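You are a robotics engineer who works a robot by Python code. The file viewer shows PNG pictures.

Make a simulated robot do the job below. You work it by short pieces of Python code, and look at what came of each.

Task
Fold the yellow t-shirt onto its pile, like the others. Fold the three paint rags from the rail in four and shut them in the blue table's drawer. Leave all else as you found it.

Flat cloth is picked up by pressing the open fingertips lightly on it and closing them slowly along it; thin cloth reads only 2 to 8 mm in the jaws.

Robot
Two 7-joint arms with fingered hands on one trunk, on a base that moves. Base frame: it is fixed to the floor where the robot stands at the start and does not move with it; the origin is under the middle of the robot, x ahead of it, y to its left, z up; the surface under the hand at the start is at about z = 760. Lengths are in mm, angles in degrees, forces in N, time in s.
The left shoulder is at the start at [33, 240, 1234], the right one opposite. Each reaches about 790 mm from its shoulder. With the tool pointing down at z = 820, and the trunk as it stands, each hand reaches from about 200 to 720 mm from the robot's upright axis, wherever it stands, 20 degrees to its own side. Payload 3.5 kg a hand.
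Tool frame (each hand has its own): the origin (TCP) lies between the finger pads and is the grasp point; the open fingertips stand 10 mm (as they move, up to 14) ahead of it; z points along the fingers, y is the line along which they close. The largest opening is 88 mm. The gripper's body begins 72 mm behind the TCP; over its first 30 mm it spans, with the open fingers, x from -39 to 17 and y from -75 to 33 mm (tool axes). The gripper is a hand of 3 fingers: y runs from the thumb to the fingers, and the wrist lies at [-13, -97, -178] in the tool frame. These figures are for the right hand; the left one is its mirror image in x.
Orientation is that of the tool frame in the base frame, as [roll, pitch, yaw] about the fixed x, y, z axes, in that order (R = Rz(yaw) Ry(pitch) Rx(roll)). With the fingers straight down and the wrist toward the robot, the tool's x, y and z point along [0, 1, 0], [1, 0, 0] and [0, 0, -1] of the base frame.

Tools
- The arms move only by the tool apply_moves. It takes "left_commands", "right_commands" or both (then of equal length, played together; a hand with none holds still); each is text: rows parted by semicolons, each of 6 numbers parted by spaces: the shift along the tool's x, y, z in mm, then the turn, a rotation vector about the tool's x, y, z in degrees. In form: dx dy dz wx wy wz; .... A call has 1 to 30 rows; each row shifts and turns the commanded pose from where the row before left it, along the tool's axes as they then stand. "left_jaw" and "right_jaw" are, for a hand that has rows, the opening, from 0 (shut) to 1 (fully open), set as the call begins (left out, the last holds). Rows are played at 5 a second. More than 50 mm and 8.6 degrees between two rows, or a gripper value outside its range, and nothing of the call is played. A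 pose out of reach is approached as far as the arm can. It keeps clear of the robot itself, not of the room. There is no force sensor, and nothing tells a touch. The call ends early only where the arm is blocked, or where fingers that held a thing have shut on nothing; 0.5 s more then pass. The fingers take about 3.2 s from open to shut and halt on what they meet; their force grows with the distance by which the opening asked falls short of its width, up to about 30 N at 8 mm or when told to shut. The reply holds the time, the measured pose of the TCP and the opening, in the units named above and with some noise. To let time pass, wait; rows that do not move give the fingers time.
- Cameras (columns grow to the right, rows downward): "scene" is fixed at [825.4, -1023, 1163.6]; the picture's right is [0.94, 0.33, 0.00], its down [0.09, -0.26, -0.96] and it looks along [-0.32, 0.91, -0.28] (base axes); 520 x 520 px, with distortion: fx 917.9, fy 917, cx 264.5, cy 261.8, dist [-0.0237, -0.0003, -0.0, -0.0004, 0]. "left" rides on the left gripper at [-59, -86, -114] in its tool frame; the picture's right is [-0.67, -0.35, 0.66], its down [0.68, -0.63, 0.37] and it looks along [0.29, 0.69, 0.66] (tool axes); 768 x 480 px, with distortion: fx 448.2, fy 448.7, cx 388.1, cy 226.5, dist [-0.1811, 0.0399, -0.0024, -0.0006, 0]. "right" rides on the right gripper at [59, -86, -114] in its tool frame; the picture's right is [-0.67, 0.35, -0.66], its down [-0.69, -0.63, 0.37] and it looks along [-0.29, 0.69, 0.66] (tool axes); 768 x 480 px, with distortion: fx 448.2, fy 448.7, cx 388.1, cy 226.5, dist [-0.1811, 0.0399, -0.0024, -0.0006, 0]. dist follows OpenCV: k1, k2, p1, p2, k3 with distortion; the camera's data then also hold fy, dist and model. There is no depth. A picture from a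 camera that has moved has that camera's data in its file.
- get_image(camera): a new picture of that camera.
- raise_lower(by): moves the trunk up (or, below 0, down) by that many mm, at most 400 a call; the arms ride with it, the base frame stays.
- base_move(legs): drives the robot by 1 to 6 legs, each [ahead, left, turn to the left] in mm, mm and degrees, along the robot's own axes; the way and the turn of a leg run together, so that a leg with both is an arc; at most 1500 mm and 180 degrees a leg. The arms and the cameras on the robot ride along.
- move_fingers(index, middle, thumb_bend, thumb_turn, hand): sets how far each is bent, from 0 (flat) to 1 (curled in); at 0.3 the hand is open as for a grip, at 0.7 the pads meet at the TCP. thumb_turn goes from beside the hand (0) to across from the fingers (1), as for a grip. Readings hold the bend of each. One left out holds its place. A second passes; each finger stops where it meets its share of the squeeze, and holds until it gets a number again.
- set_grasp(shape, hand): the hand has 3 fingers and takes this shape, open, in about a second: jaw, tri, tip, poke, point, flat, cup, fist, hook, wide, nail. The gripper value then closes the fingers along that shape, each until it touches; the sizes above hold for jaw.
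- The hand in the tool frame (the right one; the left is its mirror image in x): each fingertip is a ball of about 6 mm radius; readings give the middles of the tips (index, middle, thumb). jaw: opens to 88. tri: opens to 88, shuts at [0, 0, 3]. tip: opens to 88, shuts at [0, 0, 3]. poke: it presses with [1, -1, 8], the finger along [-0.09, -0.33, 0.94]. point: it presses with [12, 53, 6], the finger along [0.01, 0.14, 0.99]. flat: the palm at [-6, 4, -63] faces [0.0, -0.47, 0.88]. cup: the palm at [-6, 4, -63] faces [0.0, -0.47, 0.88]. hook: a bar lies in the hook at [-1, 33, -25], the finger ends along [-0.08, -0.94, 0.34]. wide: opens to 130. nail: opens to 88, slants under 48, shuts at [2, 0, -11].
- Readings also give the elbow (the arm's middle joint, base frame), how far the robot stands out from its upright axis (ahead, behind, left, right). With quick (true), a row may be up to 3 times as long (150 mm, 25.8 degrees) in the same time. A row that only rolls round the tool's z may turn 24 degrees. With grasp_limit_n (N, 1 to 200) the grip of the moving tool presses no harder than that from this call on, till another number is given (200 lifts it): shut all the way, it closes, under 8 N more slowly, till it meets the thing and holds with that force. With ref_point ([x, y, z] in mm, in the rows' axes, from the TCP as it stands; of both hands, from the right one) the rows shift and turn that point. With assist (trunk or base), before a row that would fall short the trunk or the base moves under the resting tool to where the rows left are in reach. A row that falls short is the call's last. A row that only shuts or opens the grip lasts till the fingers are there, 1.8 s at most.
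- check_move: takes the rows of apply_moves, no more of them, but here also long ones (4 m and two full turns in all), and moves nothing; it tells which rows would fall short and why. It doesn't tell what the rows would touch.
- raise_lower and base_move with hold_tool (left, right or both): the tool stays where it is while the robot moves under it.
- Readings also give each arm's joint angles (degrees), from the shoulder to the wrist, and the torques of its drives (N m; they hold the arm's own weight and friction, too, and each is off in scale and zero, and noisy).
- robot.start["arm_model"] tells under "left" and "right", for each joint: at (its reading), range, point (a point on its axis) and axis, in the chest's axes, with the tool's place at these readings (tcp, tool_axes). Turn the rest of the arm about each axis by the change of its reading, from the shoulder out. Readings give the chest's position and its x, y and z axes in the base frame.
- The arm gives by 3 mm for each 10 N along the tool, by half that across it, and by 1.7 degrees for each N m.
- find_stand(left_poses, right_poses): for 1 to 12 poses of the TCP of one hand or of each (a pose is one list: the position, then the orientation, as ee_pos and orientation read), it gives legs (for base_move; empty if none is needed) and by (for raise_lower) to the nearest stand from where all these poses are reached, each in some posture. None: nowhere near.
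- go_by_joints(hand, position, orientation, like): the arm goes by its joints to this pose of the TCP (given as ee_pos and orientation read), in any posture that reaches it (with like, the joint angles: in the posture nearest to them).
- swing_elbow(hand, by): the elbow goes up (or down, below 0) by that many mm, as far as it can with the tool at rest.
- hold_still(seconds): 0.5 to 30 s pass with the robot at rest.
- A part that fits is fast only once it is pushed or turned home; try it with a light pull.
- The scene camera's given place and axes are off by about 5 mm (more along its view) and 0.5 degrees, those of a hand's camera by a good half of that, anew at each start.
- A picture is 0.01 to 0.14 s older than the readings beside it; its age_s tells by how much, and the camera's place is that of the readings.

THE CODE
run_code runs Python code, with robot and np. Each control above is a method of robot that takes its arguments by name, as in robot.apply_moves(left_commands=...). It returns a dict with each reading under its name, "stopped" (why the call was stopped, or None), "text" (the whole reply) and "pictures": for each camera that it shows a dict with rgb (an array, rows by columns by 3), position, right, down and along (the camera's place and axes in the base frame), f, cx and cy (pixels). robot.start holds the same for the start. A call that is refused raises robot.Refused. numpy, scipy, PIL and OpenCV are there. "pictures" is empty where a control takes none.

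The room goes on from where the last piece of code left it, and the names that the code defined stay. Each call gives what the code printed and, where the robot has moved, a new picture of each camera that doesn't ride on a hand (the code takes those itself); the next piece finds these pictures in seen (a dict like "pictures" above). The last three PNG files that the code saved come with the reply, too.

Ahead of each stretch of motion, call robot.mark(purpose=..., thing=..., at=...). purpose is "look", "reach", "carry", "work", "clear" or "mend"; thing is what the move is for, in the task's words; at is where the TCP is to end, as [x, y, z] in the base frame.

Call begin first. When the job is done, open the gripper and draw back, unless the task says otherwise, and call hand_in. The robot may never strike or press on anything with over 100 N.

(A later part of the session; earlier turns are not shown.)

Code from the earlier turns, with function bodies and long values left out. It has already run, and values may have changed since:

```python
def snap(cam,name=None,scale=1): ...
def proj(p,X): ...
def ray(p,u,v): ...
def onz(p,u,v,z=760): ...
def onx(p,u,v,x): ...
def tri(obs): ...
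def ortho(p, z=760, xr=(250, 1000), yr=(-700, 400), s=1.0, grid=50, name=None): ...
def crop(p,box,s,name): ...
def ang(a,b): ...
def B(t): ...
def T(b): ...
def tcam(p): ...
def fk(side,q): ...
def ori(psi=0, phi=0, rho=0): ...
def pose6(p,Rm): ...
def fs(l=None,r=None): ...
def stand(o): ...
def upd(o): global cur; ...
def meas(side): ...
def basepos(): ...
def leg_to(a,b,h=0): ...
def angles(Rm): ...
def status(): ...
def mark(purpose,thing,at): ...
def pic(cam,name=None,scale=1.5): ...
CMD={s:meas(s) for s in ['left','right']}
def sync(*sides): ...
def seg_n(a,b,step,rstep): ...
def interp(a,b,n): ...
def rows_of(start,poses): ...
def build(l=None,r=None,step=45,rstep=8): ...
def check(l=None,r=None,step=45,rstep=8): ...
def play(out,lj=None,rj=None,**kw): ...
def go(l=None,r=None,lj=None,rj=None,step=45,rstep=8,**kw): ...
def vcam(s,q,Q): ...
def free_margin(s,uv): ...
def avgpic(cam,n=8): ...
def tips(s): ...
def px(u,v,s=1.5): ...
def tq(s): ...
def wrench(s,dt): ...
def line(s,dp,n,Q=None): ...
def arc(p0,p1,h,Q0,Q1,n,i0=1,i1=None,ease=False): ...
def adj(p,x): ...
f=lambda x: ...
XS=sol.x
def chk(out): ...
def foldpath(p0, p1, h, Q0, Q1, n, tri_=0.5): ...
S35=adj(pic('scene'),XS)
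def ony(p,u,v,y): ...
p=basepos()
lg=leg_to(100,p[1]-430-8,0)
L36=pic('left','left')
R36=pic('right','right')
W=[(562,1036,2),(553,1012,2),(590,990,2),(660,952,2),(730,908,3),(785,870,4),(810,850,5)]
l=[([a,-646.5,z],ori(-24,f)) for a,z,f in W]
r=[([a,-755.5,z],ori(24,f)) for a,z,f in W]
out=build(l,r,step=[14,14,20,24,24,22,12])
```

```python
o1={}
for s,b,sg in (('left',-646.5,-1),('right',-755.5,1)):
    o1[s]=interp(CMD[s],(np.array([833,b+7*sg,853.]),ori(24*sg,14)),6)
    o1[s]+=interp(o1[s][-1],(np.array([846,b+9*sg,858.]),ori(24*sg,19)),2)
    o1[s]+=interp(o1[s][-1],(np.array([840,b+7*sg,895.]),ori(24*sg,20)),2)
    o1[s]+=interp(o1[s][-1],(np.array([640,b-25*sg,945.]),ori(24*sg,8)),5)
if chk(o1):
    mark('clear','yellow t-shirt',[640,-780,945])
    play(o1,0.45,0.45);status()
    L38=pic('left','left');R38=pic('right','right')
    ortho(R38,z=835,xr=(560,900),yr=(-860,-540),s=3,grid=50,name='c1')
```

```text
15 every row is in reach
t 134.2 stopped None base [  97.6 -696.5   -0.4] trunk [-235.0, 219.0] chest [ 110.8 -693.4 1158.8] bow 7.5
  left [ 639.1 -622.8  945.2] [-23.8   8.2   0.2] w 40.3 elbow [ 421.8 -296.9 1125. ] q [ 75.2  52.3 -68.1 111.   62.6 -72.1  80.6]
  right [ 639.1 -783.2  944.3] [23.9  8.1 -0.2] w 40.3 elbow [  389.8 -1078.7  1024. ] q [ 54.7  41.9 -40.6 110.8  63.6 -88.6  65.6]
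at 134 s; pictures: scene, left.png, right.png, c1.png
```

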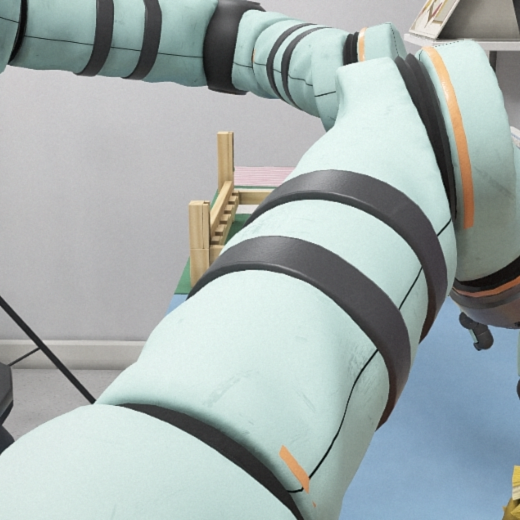

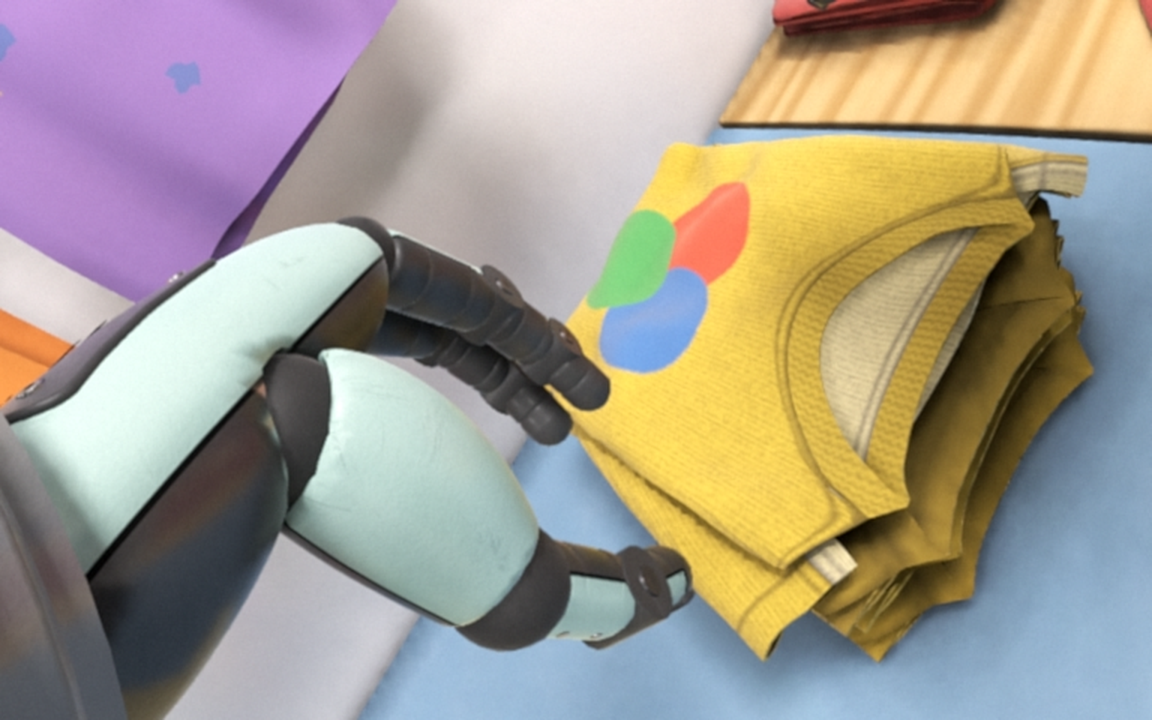

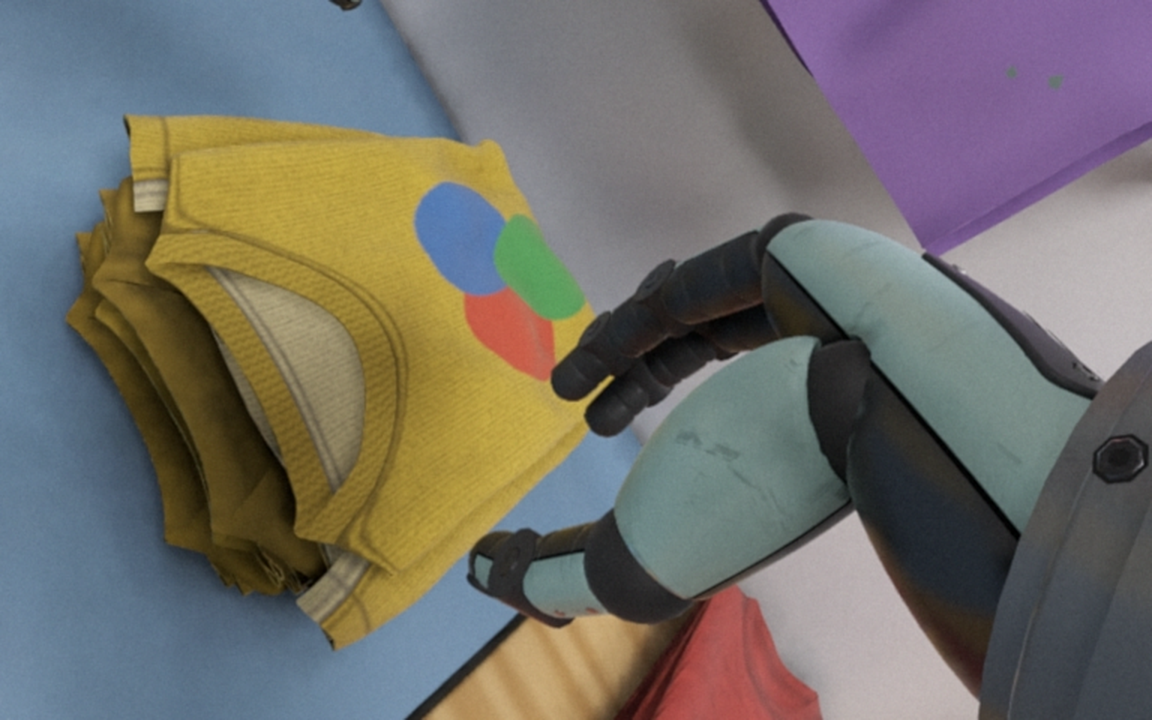

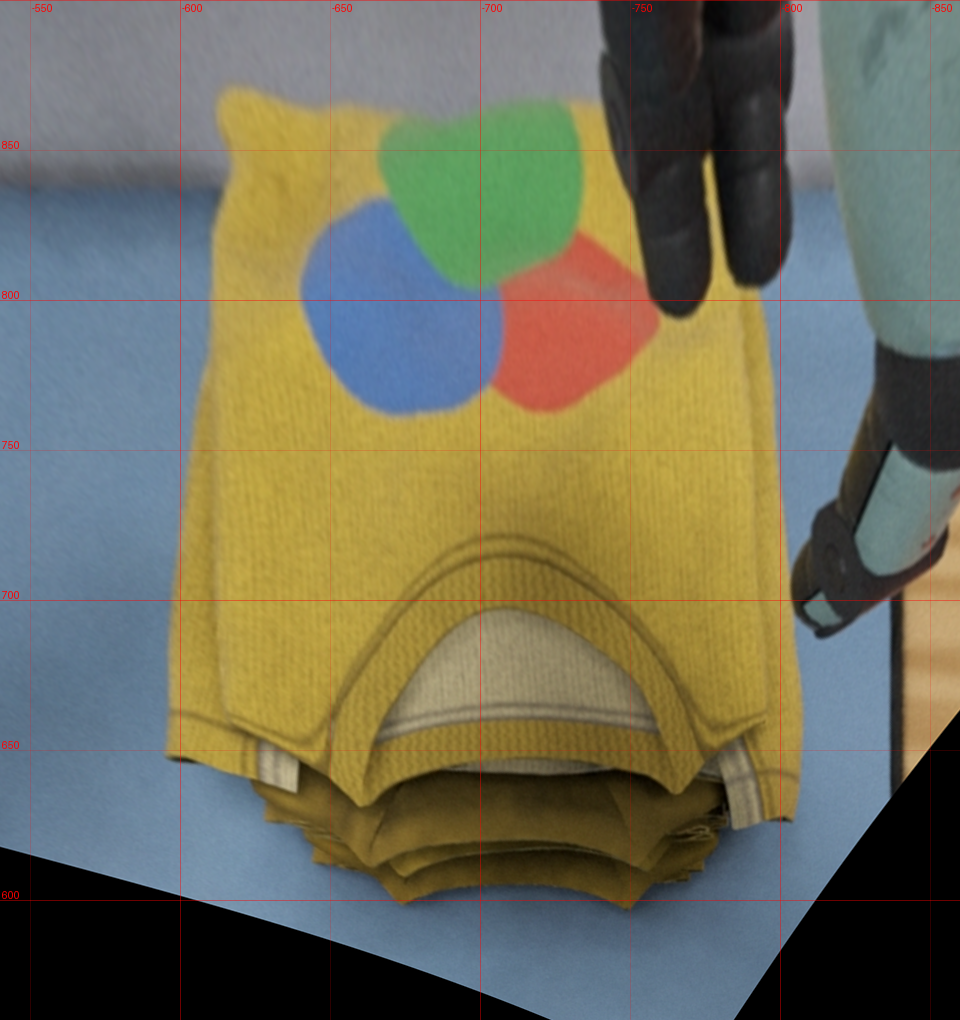

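```python
for n,a,b in [('neckL',(908,505),(146,264)),('neckR',(1033,229),(297,533)),('hemL',(765,660),(125,116)),('hemR',(1087,157),(335,650)),('flapL',(857,567),(135,210)),('flapR',(1082,197),(296,600)),('shL',(782,570),(173,155)),('shR',(1003,146),(395,575)),('neckfront',(820,350),(352,337)),('pile neckL',(958,555),(93,285)),('pile neckR',(1078,305),(213,540)),('blue',(654,320),(461,238)),('red',(712,232),(510,333)),('green',(632,258),(540,267))]:
    print(n,tri([(L38,*px(*a)),(R38,*px(*b))]))
print('farR',onz(L38,*px(675,143),840),'farL',onz(R38,*px(490,140),840))
ortho(L38,z=835,xr=(560,900),yr=(-860,-540),s=3,grid=50,name='c1')
crop(L38,(340,80,750,450),3,'c2')
```

```text
neckL (array([ 634.3, -655.2,  824.5]), [2.4066557911542636, 2.406655791154217])
neckR (array([ 637.4, -765.4,  826.7]), [2.8364314901847956, 2.8364314901850007])
hemL (array([ 656.8, -580.3,  814.9]), [2.3621923328515746, 2.362192332851713])
hemR (array([ 633.8, -807.4,  814.8]), [2.405029135351693, 2.4050291353519957])
flapL (array([ 642.9, -628. ,  817.6]), [2.2635099618583245, 2.2635099618582077])
flapR (array([ 627.2, -784.8,  821.3]), [2.9849359787939873, 2.984935978793962])
shL (array([ 660.4, -613.5,  831.1]), [2.0612847268759293, 2.0612847268760417])
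shR (array([ 658.1, -795.4,  834.9]), [2.3831060437284277, 2.3831060437282927])
neckfront (array([ 713.3, -701. ,  810.5]), [3.5133822045461525, 3.513382204546136])
pile neckL (array([ 620. , -649.2,  804.1]), [3.778172013443277, 3.778172013443217])
pile neckR (array([ 621.9, -752.5,  798.5]), [2.8052203688633073, 2.8052203688634583])
blue (array([ 778.5, -679. ,  845. ]), [0.10059281696248898, 0.10059281696236497])
red (array([ 777.5, -731.7,  842.2]), [0.3236771454618248, 0.3236771454618233])
green (array([ 818.7, -705.9,  848.6]), [0.9215276236909936, 0.9215276236909714])
farR [ 853.1 -786.5  840. ] farL [ 856.7 -616.6  840. ]
at 134 s; pictures: c1.png, c2.png
```

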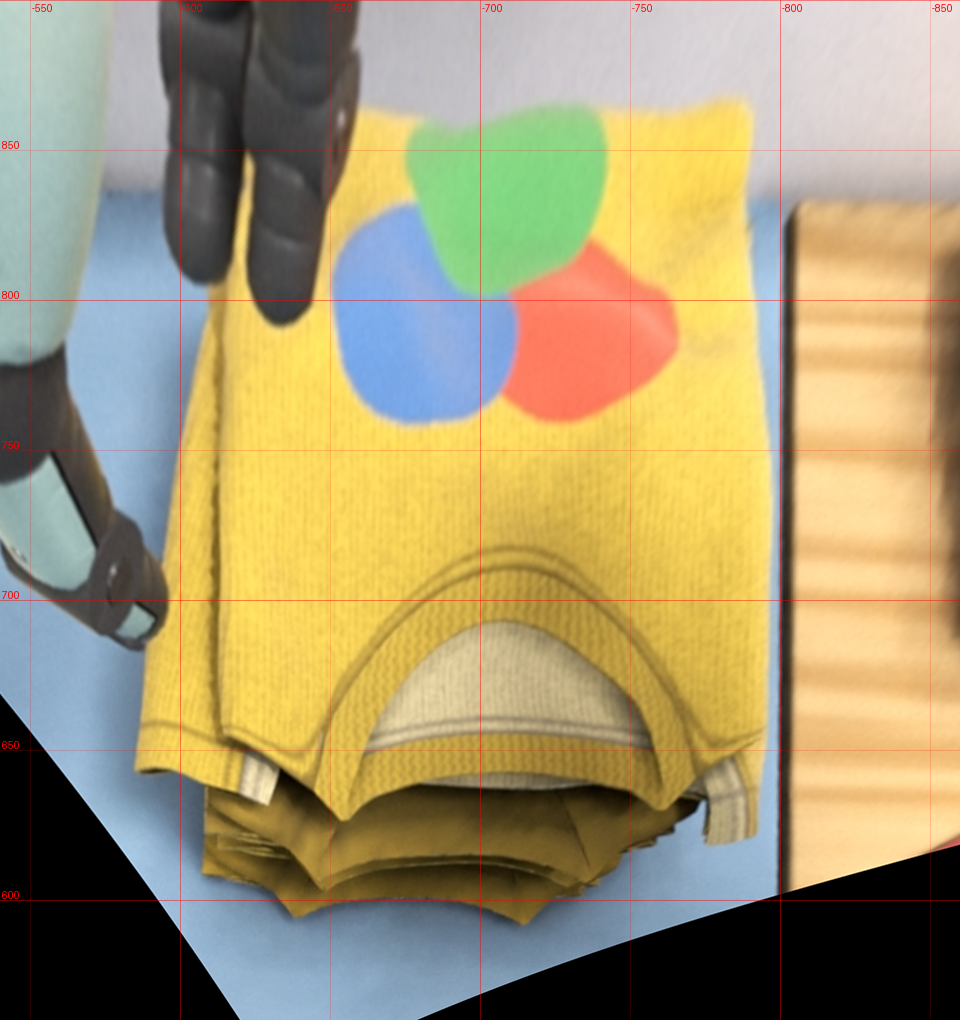

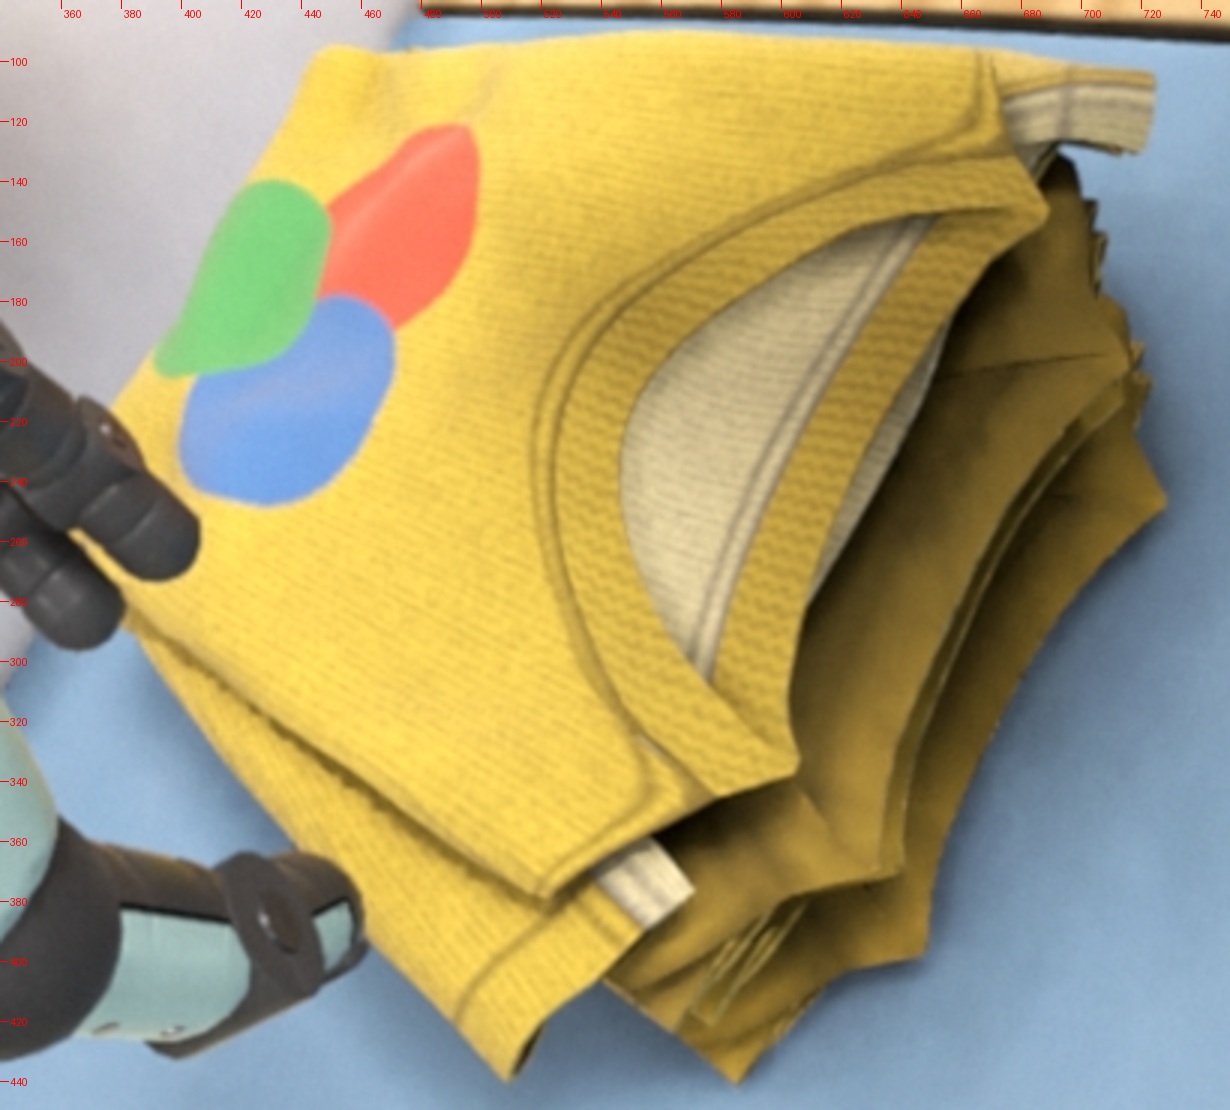

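```python
TH_OPEN=np.array([0,-50,1.])
def by_thumb(p,Q): return np.array(p,float)-Q@TH_OPEN
QL=ori(-80,32);QR=ori(80,32)
l=[([655,-590,915],ori(-55,20)),(by_thumb([668,-556,835],QL),QL),(by_thumb([668,-562,808],QL),QL)]
r=[([645,-800,915],ori(55,20)),(by_thumb([650,-830,835],QR),QR),(by_thumb([650,-824,808],QR),QR)]
out=build(l,r,step=[45,35,14])
if chk(out):
    mark('reach','yellow t-shirt',r[-1][0])
    play(out,1,1);status();print(tips('left'),tips('right'))
    L39=pic('left','left');R39=pic('right','right')
```

```text
11 every row is in reach
t 137.5 stopped None base [  97.6 -696.5   -0.4] trunk [-235.0, 219.0] chest [ 111.4 -693.3 1158.9] bow 7.5
  left [ 675.1 -605.   835.2] [-80.   32.    0.1] w 86.5 elbow [ 387.5 -336.4  994. ] q [ 51.4  35.  -41.3  59.7 141.8 -64.8 -67.7]
  right [ 657.5 -784.6  835.3] [79.7 32.1  0.4] w 83.2 elbow [  363.  -1047.3   966. ] q [ 44.8  31.5 -29.3  65.5 130.1 -70.3 -59.7]
[[ 677.9 -648.1  860. ]
 [ 691.7 -646.3  859.9]
 [ 667.8 -564.1  807.7]] [[ 660.3 -741.4  859.4]
 [ 674.  -742.3  858.1]
 [ 650.  -825.6  807.4]]
at 138 s; pictures: scene, left.png, right.png
```

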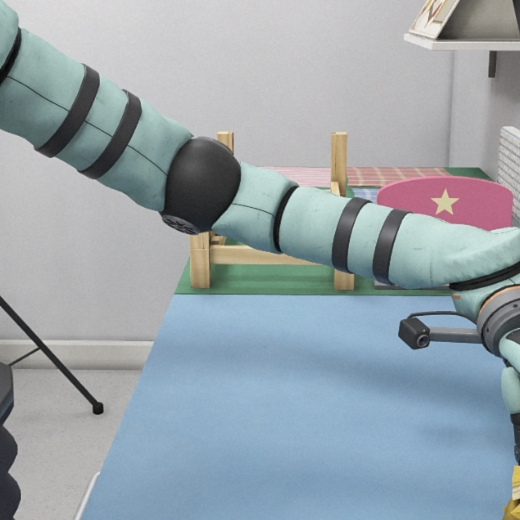

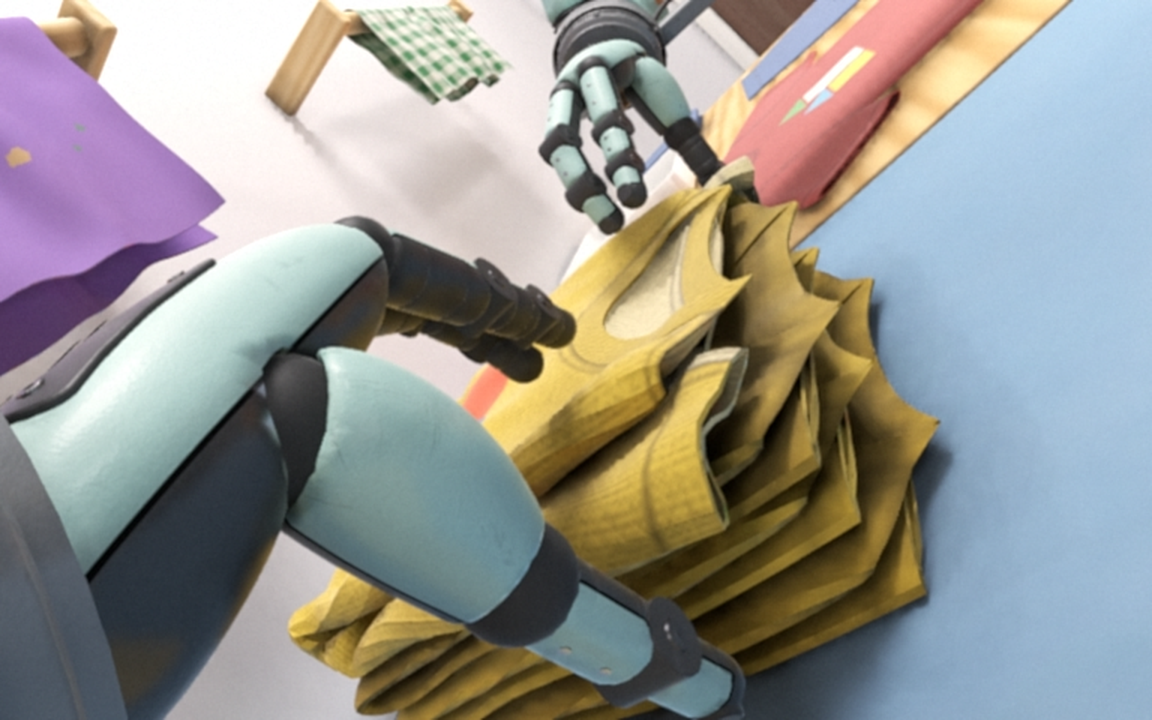

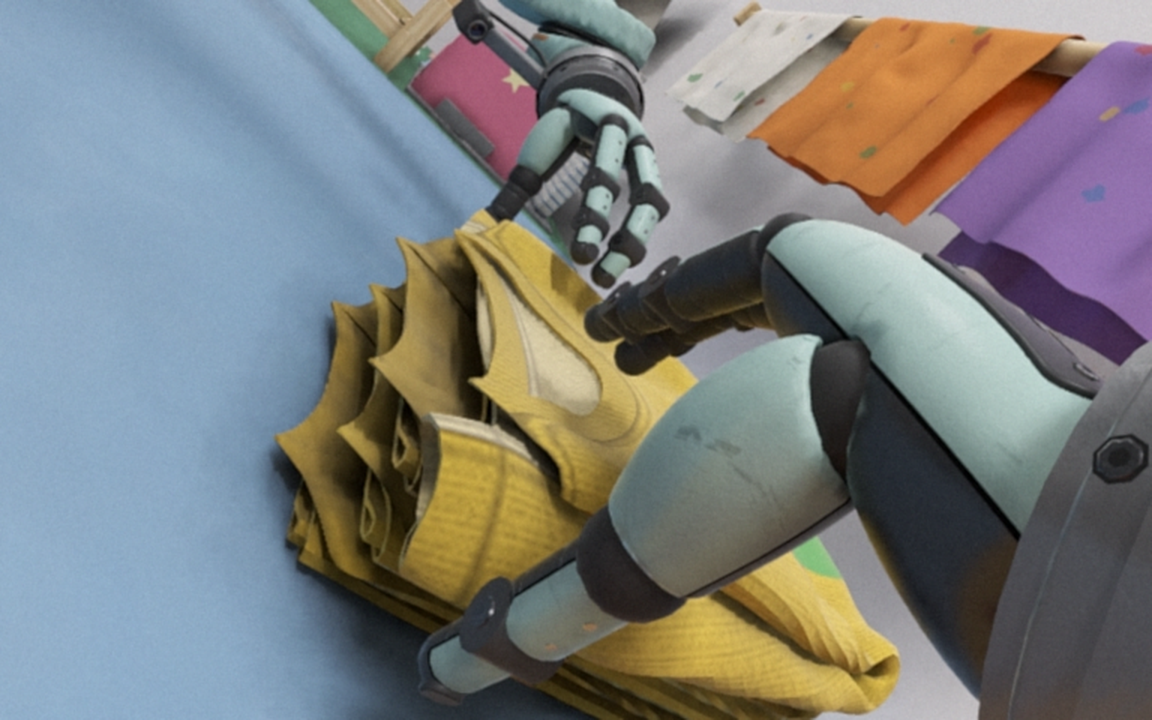

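```python
print('L apex',tri([(L38,*px(765,660)),(L39,*px(726,527))]),'L tab',tri([(L38,*px(857,567)),(L39,*px(747,352))]),'L sh',tri([(L38,*px(782,570)),(L39,*px(661,397))]))
print('R apex',tri([(R38,*px(335,650)),(R39,*px(400,573))]),'R tab',tri([(R38,*px(296,600)),(R39,*px(422,416))]),'R sh',tri([(R38,*px(395,575)),(R39,*px(561,498))]))
print('pile L sh',tri([(L38,*px(822,607)),(L39,*px(722,483))]))
```

```text
L apex (array([ 652.5, -581.3,  819. ]), [0.6482240354548354, 0.6482240354547252]) L tab (array([ 638.8, -628. ,  824. ]), [1.6228611071004428, 1.6228611071005024]) L sh (array([ 656.5, -613.8,  835.2]), [0.973680890234636, 0.9736808902345702])
R apex (array([ 639.5, -808.7,  807.4]), [0.4910998437425414, 0.491099843742235]) R tab (array([ 628. , -784.6,  825.9]), [0.33865627481238236, 0.3386562748126501]) R sh (array([ 659.7, -795.2,  835.5]), [0.7187917833626778, 0.7187917833626605])
pile L sh (array([ 654.8, -607. ,  810. ]), [5.878379843302034, 5.878379843301997])
at 138 s; pictures: none, as the robot has not moved
```

```python
def tp(pts,Q): return [(by_thumb(p,Q),Q) for p in pts]
r=tp([[650,-814,812],[649,-802,821],[647,-790,825],[645,-772,826]],QR)
mark('work','yellow t-shirt',r[-1][0])
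go(None,r,step=7)
R40=pic('right','c1')
r=tp([[634,-776,840],[622,-810,865],[620,-835,880]],QR)
l=[CMD['left']]+tp([[667,-570,811],[667,-577,815]],QL)
go(l,r,step=[12,25,25])
l=tp([[665,-592,824],[663,-608,827],[660,-630,826]],QL)
mark('work','yellow t-shirt',l[-1][0])
go(l,None,step=7);status()
L40=pic('left','left');R41=pic('right','right')
```

```text
t 144.3 stopped None base [  97.6 -696.5   -0.4] trunk [-235.0, 219.0] chest [ 111.2 -693.8 1158.8] bow 7.5
  left [ 667.9 -673.1  853.1] [-80.   31.9   0.1] w 77.5 elbow [ 397.7 -357.4  994. ] q [ 53.9  31.4 -44.7  65.6 133.5 -55.5 -61.4]
  right [ 627.2 -796.5  906.6] [79.6 32.1  0.4] w 83.2 elbow [  347.5 -1097.    987. ] q [ 42.8  42.1 -29.6  85.2 129.3 -66.1 -46.6]
at 147 s; pictures: scene, c1.png, left.png, right.png
```

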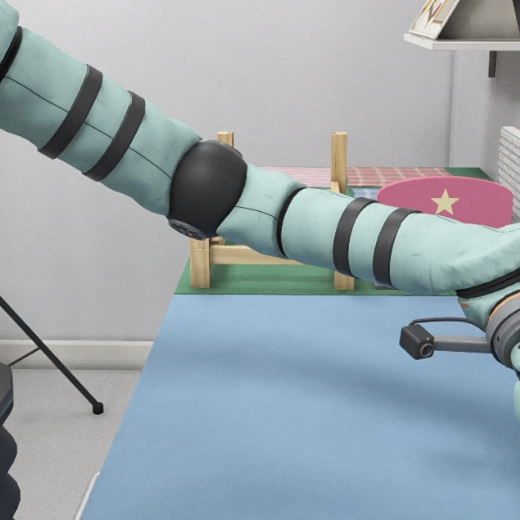

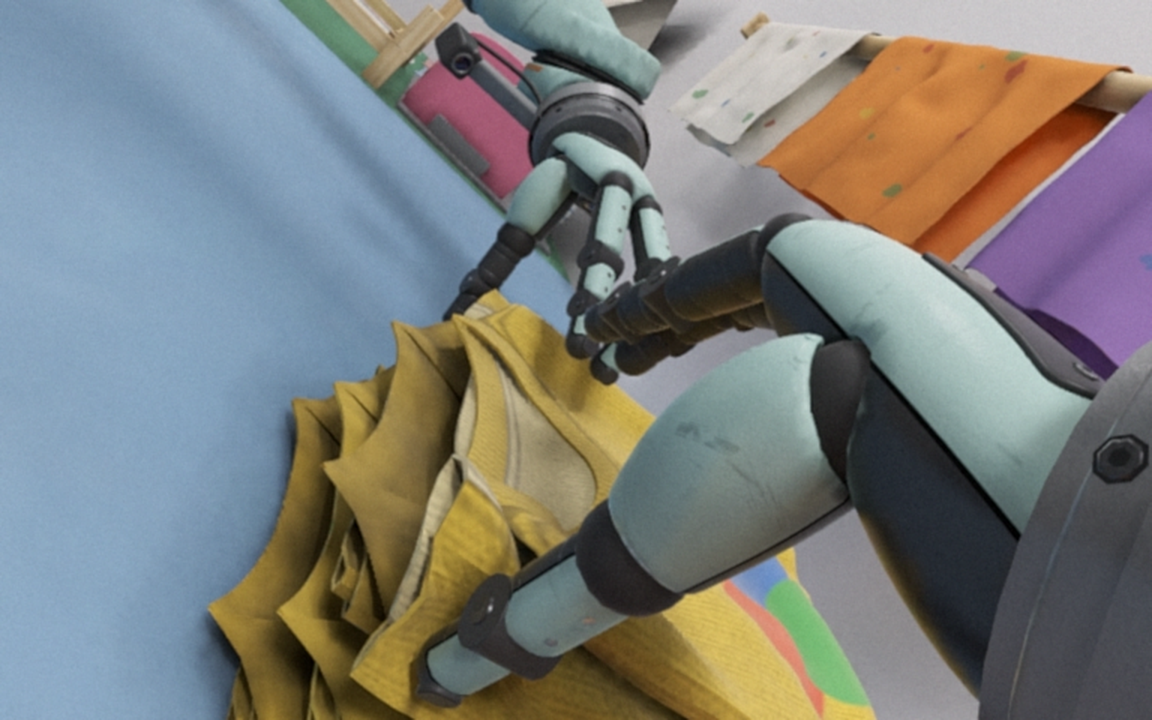

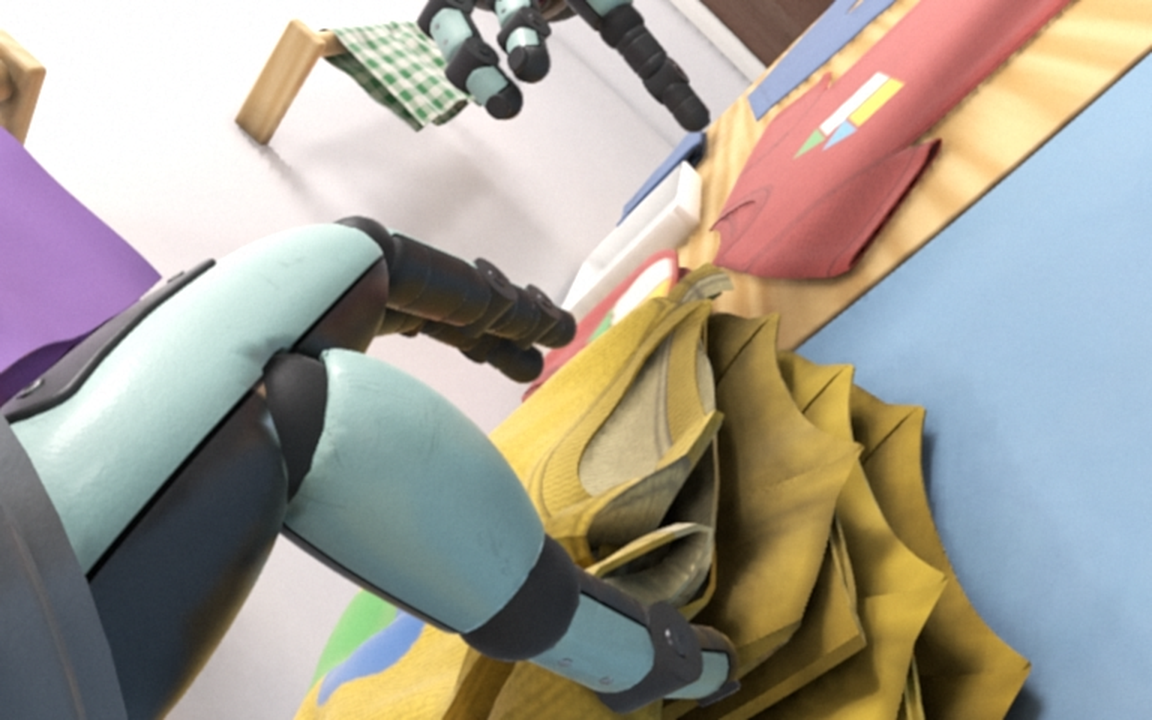

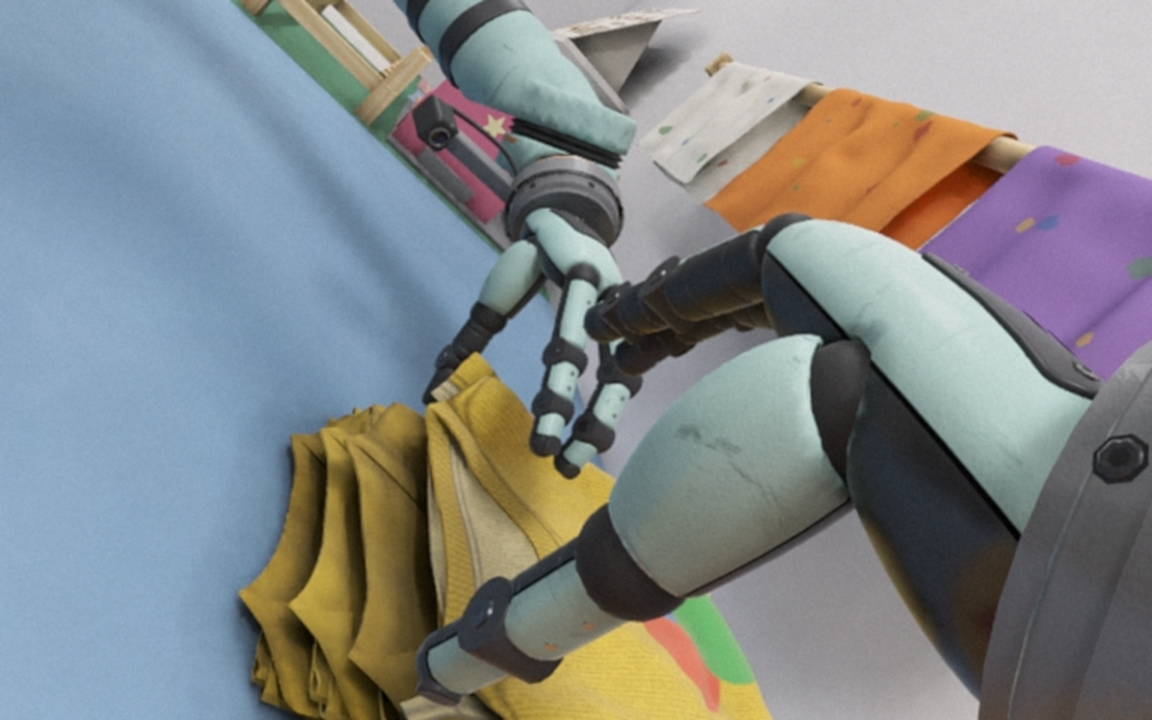

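```python
print(tips('left'))
print('pile neckR',tri([(R39,*px(276,437)),(R41,*px(238,595))]),tri([(R39,*px(276,437)),(R38,*px(165,543))]))
l=tp([[648,-626,834],[628,-618,850]],QL)+[([620,-600,935],ori(-50,15))]
r=[CMD['right'],CMD['right'],([620,-800,940],ori(50,15))]
mark('clear','yellow t-shirt',l[-1][0])
go(l,r,step=[8,14,40]);status()
L42=pic('left','left');R42=pic('right','right')
```

```text
[[ 670.6 -716.2  877.8]
 [ 684.4 -714.3  877.8]
 [ 659.8 -633.6  826.3]]
pile neckR (array([ 616.5, -755. ,  779.5]), [0.3269871167908648, 0.3269871167908894]) (array([ 618.9, -743.3,  770.8]), [0.26464740290256283, 0.26464740290279676])
t 149.7 stopped None base [  97.6 -696.5   -0.4] trunk [-235.0, 219.0] chest [ 110.6 -693.3 1158.7] bow 7.5
  left [ 619.9 -601.8  935.1] [-50.2  15.1   0.2] w 86.1 elbow [ 381.6 -247.7 1120. ] q [ 67.3  62.6 -66.  111.4  71.1 -39.2  33.2]
  right [ 620.1 -803.   939.4] [49.8 14.9  0.2] w 83.2 elbow [  355.6 -1138.2  1052. ] q [ 51.   55.6 -42.5 110.7  79.  -55.6  23. ]
at 150 s; pictures: scene, left.png, right.png
```

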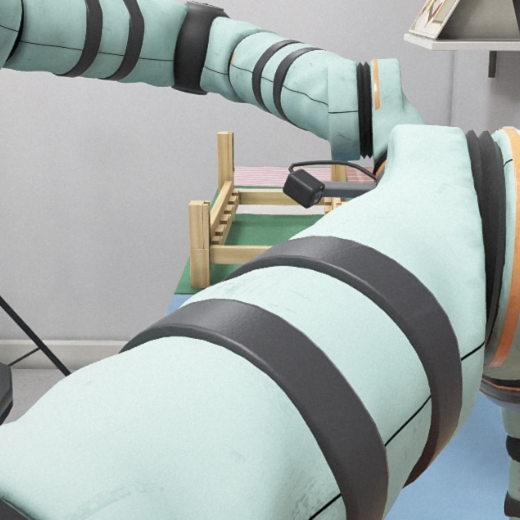

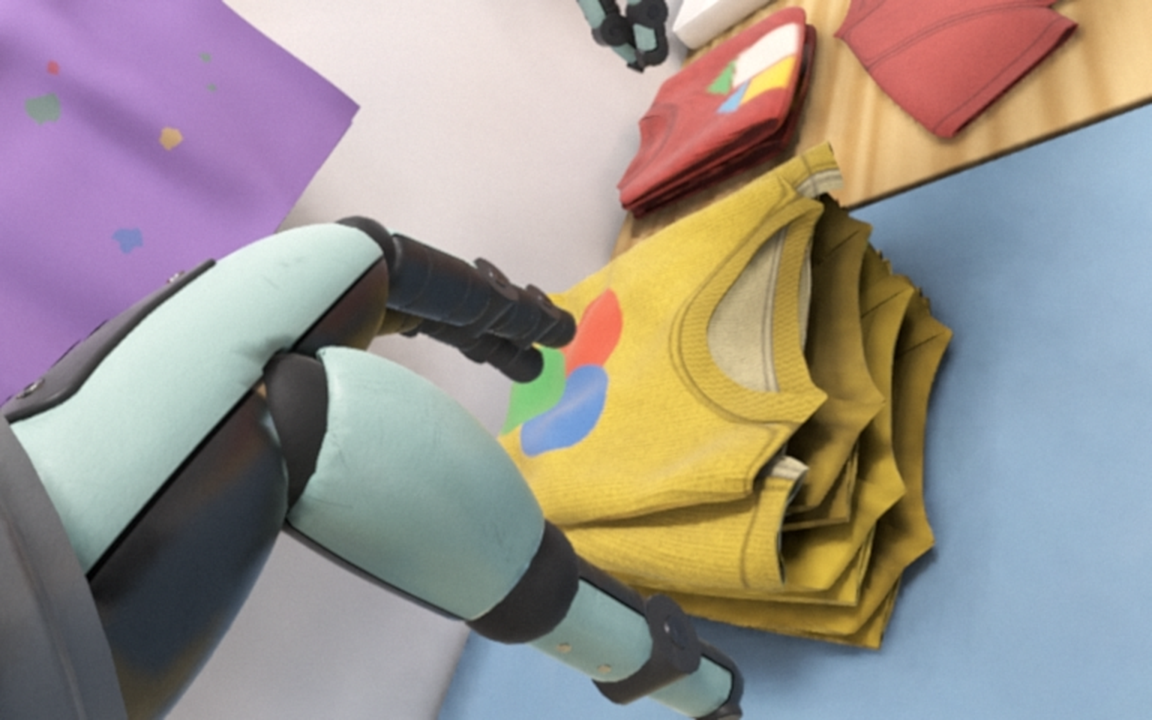

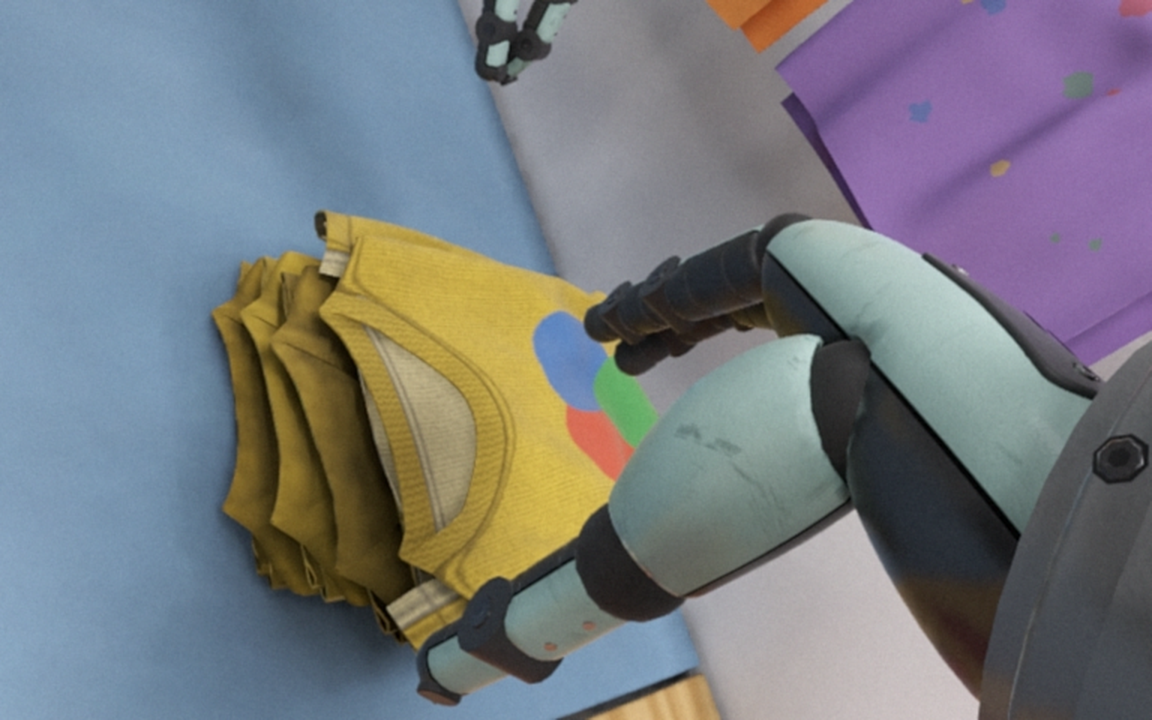

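```python
for n,a,b in [('neckL',(826,396),(319,312)),('neckR',(823,208),(400,552)),('hemL',(784,588),(320,212)),('flapL',(808,467),(320,273)),('flapR',(842,188),(387,607)),('shL',(753,488),(358,237)),('p3 neckL',(882,405),(273,338)),('p3 neckR',(870,224),(337,571)),('p2 neckL',(905,492),(241,315)),('p2 neckR',(914,287),(271,523)),('p1 neckL',(934,545),(212,312)),('p1 neckR',(952,333),(222,510)),('blue',(564,410),(570,360))]:
    print(n,tri([(L42,*px(*a)),(R42,*px(*b))]))
print('hemR',onz(L42,*px(829,143),815))
print('before: p1',tri([(L38,*px(973,598)),(R38,*px(66,320))]),tri([(L38,*px(1093,372)),(R38,*px(165,543))]))
print('before: p3',tri([(L39,*px(839,303)),(R39,*px(398,239))]),tri([(L39,*px(797,202)),(R39,*px(370,361))]))
print('before: p1',tri([(L39,*px(939,421)),(R39,*px(332,302))]),tri([(L39,*px(873,279)),(R39,*px(276,437))]))
ortho(R42,z=825,xr=(560,900),yr=(-860,-540),s=3,grid=50,name='c1')
ortho(L42,z=825,xr=(560,900),yr=(-860,-540),s=3,grid=50,name='c2')
```

```text
neckL (array([ 641.5, -680.5,  827.8]), [1.152700688821976, 1.1527006888221416])
neckR (array([ 657.5, -785.6,  829.3]), [1.9996958564831058, 1.999695856482872])
hemL (array([ 655.3, -608.2,  816.6]), [2.7787859147048315, 2.7787859147047875])
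flapL (array([ 648.4, -653.5,  822.5]), [1.216043038091147, 1.2160430380911464])
flapR (array([ 653. , -803.5,  821.6]), [1.5567824203565561, 1.5567824203567089])
shL (array([ 660.8, -639.3,  837.6]), [1.654612499361575, 1.6546124993614455])
p3 neckL (array([ 628.9, -684.6,  808.5]), [1.910692749043405, 1.9106927490433239])
p3 neckR (array([ 643.1, -785.4,  809.1]), [1.588899877926093, 1.588899877925975])
p2 neckL (array([ 627.5, -657.4,  784.8]), [1.5716964174114154, 1.571696417411275])
p2 neckR (array([ 630.4, -758.5,  787.1]), [1.9962605944762537, 1.9962605944764304])
p1 neckL (array([ 623. , -642.6,  763.4]), [1.5605520415954195, 1.5605520415953194])
p1 neckR (array([ 621.1, -744.4,  764.2]), [1.7650694128727875, 1.7650694128727167])
blue (array([ 788.3, -685.2,  846. ]), [0.6574474560237454, 0.6574474560235999])
hemR [ 668.3 -852.   815. ]
before: p1 (array([ 623. , -639.2,  757.4]), [2.918748385025413, 2.9187483850254434]) (array([ 619.1, -742.4,  761.1]), [2.7224396015792385, 2.7224396015790098])
before: p3 (array([ 620.8, -648.9,  810.2]), [1.0081505228476422, 1.0081505228476062]) (array([ 620.7, -747.1,  809.6]), [1.1637748475092358, 1.1637748475096519])
before: p1 (array([ 621.3, -639.8,  767.8]), [0.7017526212720505, 0.7017526212724359]) (array([ 619.2, -738.6,  767.2]), [1.2267052435714798, 1.2267052435718158])
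at 150 s; pictures: c1.png, c2.png
```

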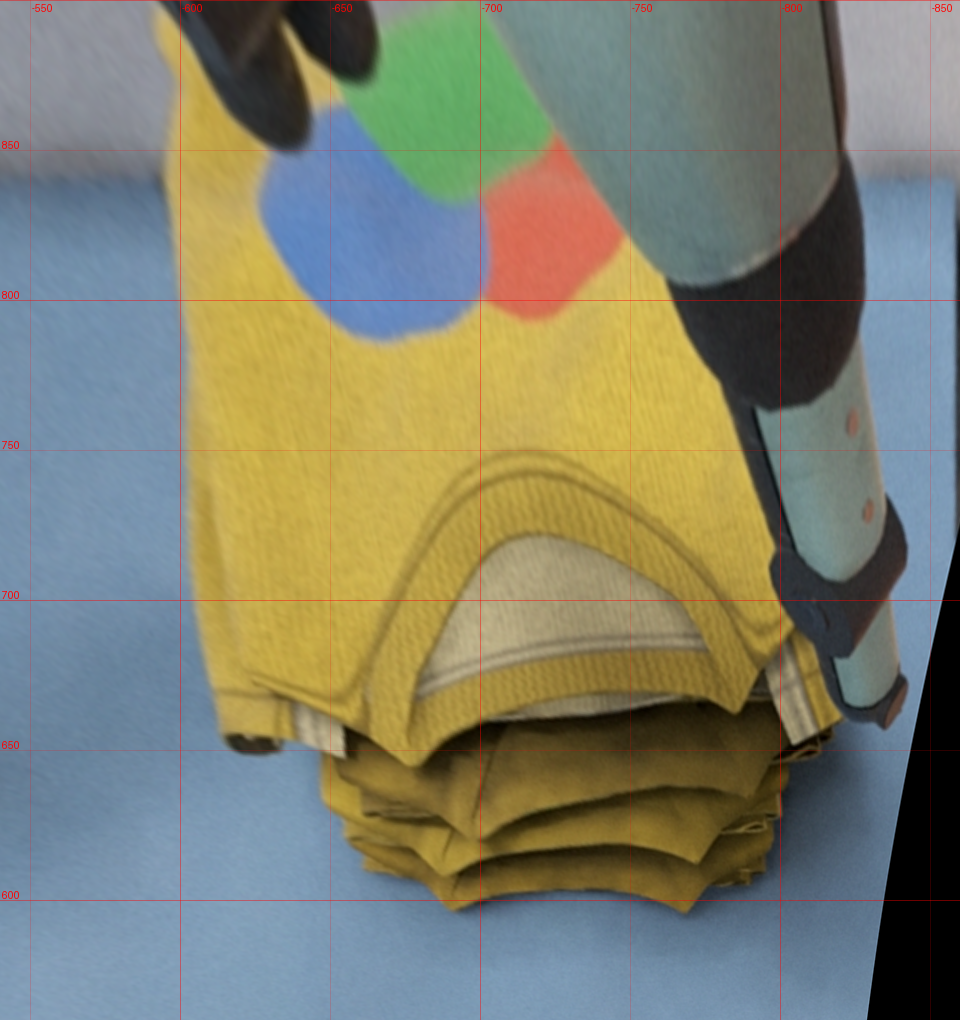

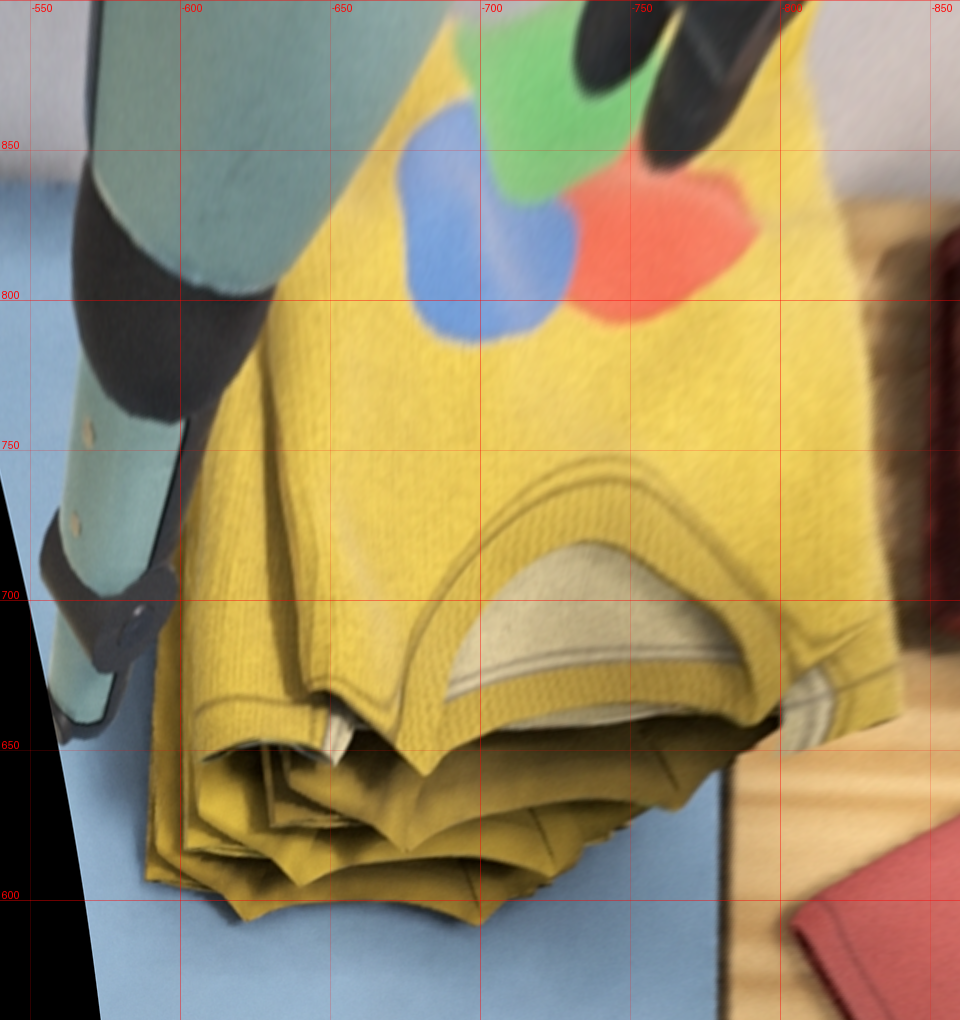

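```python
l=[([730,-635,960],ori(-30,8)),([800,-650,975],ori(-18,6))]
r=[([735,-785,960],ori(38,8)),([812,-765,975],ori(30,6))]
out=build(l,r)
if chk(out):
    mark('mend','yellow t-shirt',[845,-760,835])
    play(out,0.5,0.5)
    o=upd(robot.raise_lower(by=-85));sync();status()
    L43=pic('left','left');R43=pic('right','right')
```

```text
5 every row is in reach
t 153.5 stopped None base [  97.7 -696.5   -0.4] trunk [-150.0, 304.0] chest [ 146.4 -693.6 1067.8] bow 14.2
  left [ 799.4 -652.7  892.7] [-18.    6.    0.1] w 43.6 elbow [ 492.  -407.8  994. ] q [ 82.1  30.1 -43.9  72.9  66.3 -82.6  57. ]
  right [ 811.5 -768.2  891.9] [30.   6.1  0. ] w 42.9 elbow [ 484.6 -989.9  980. ] q [ 78.4  29.9 -33.5  67.8  72.6 -79.5  31.6]
at 154 s; pictures: scene, left.png, right.png
```

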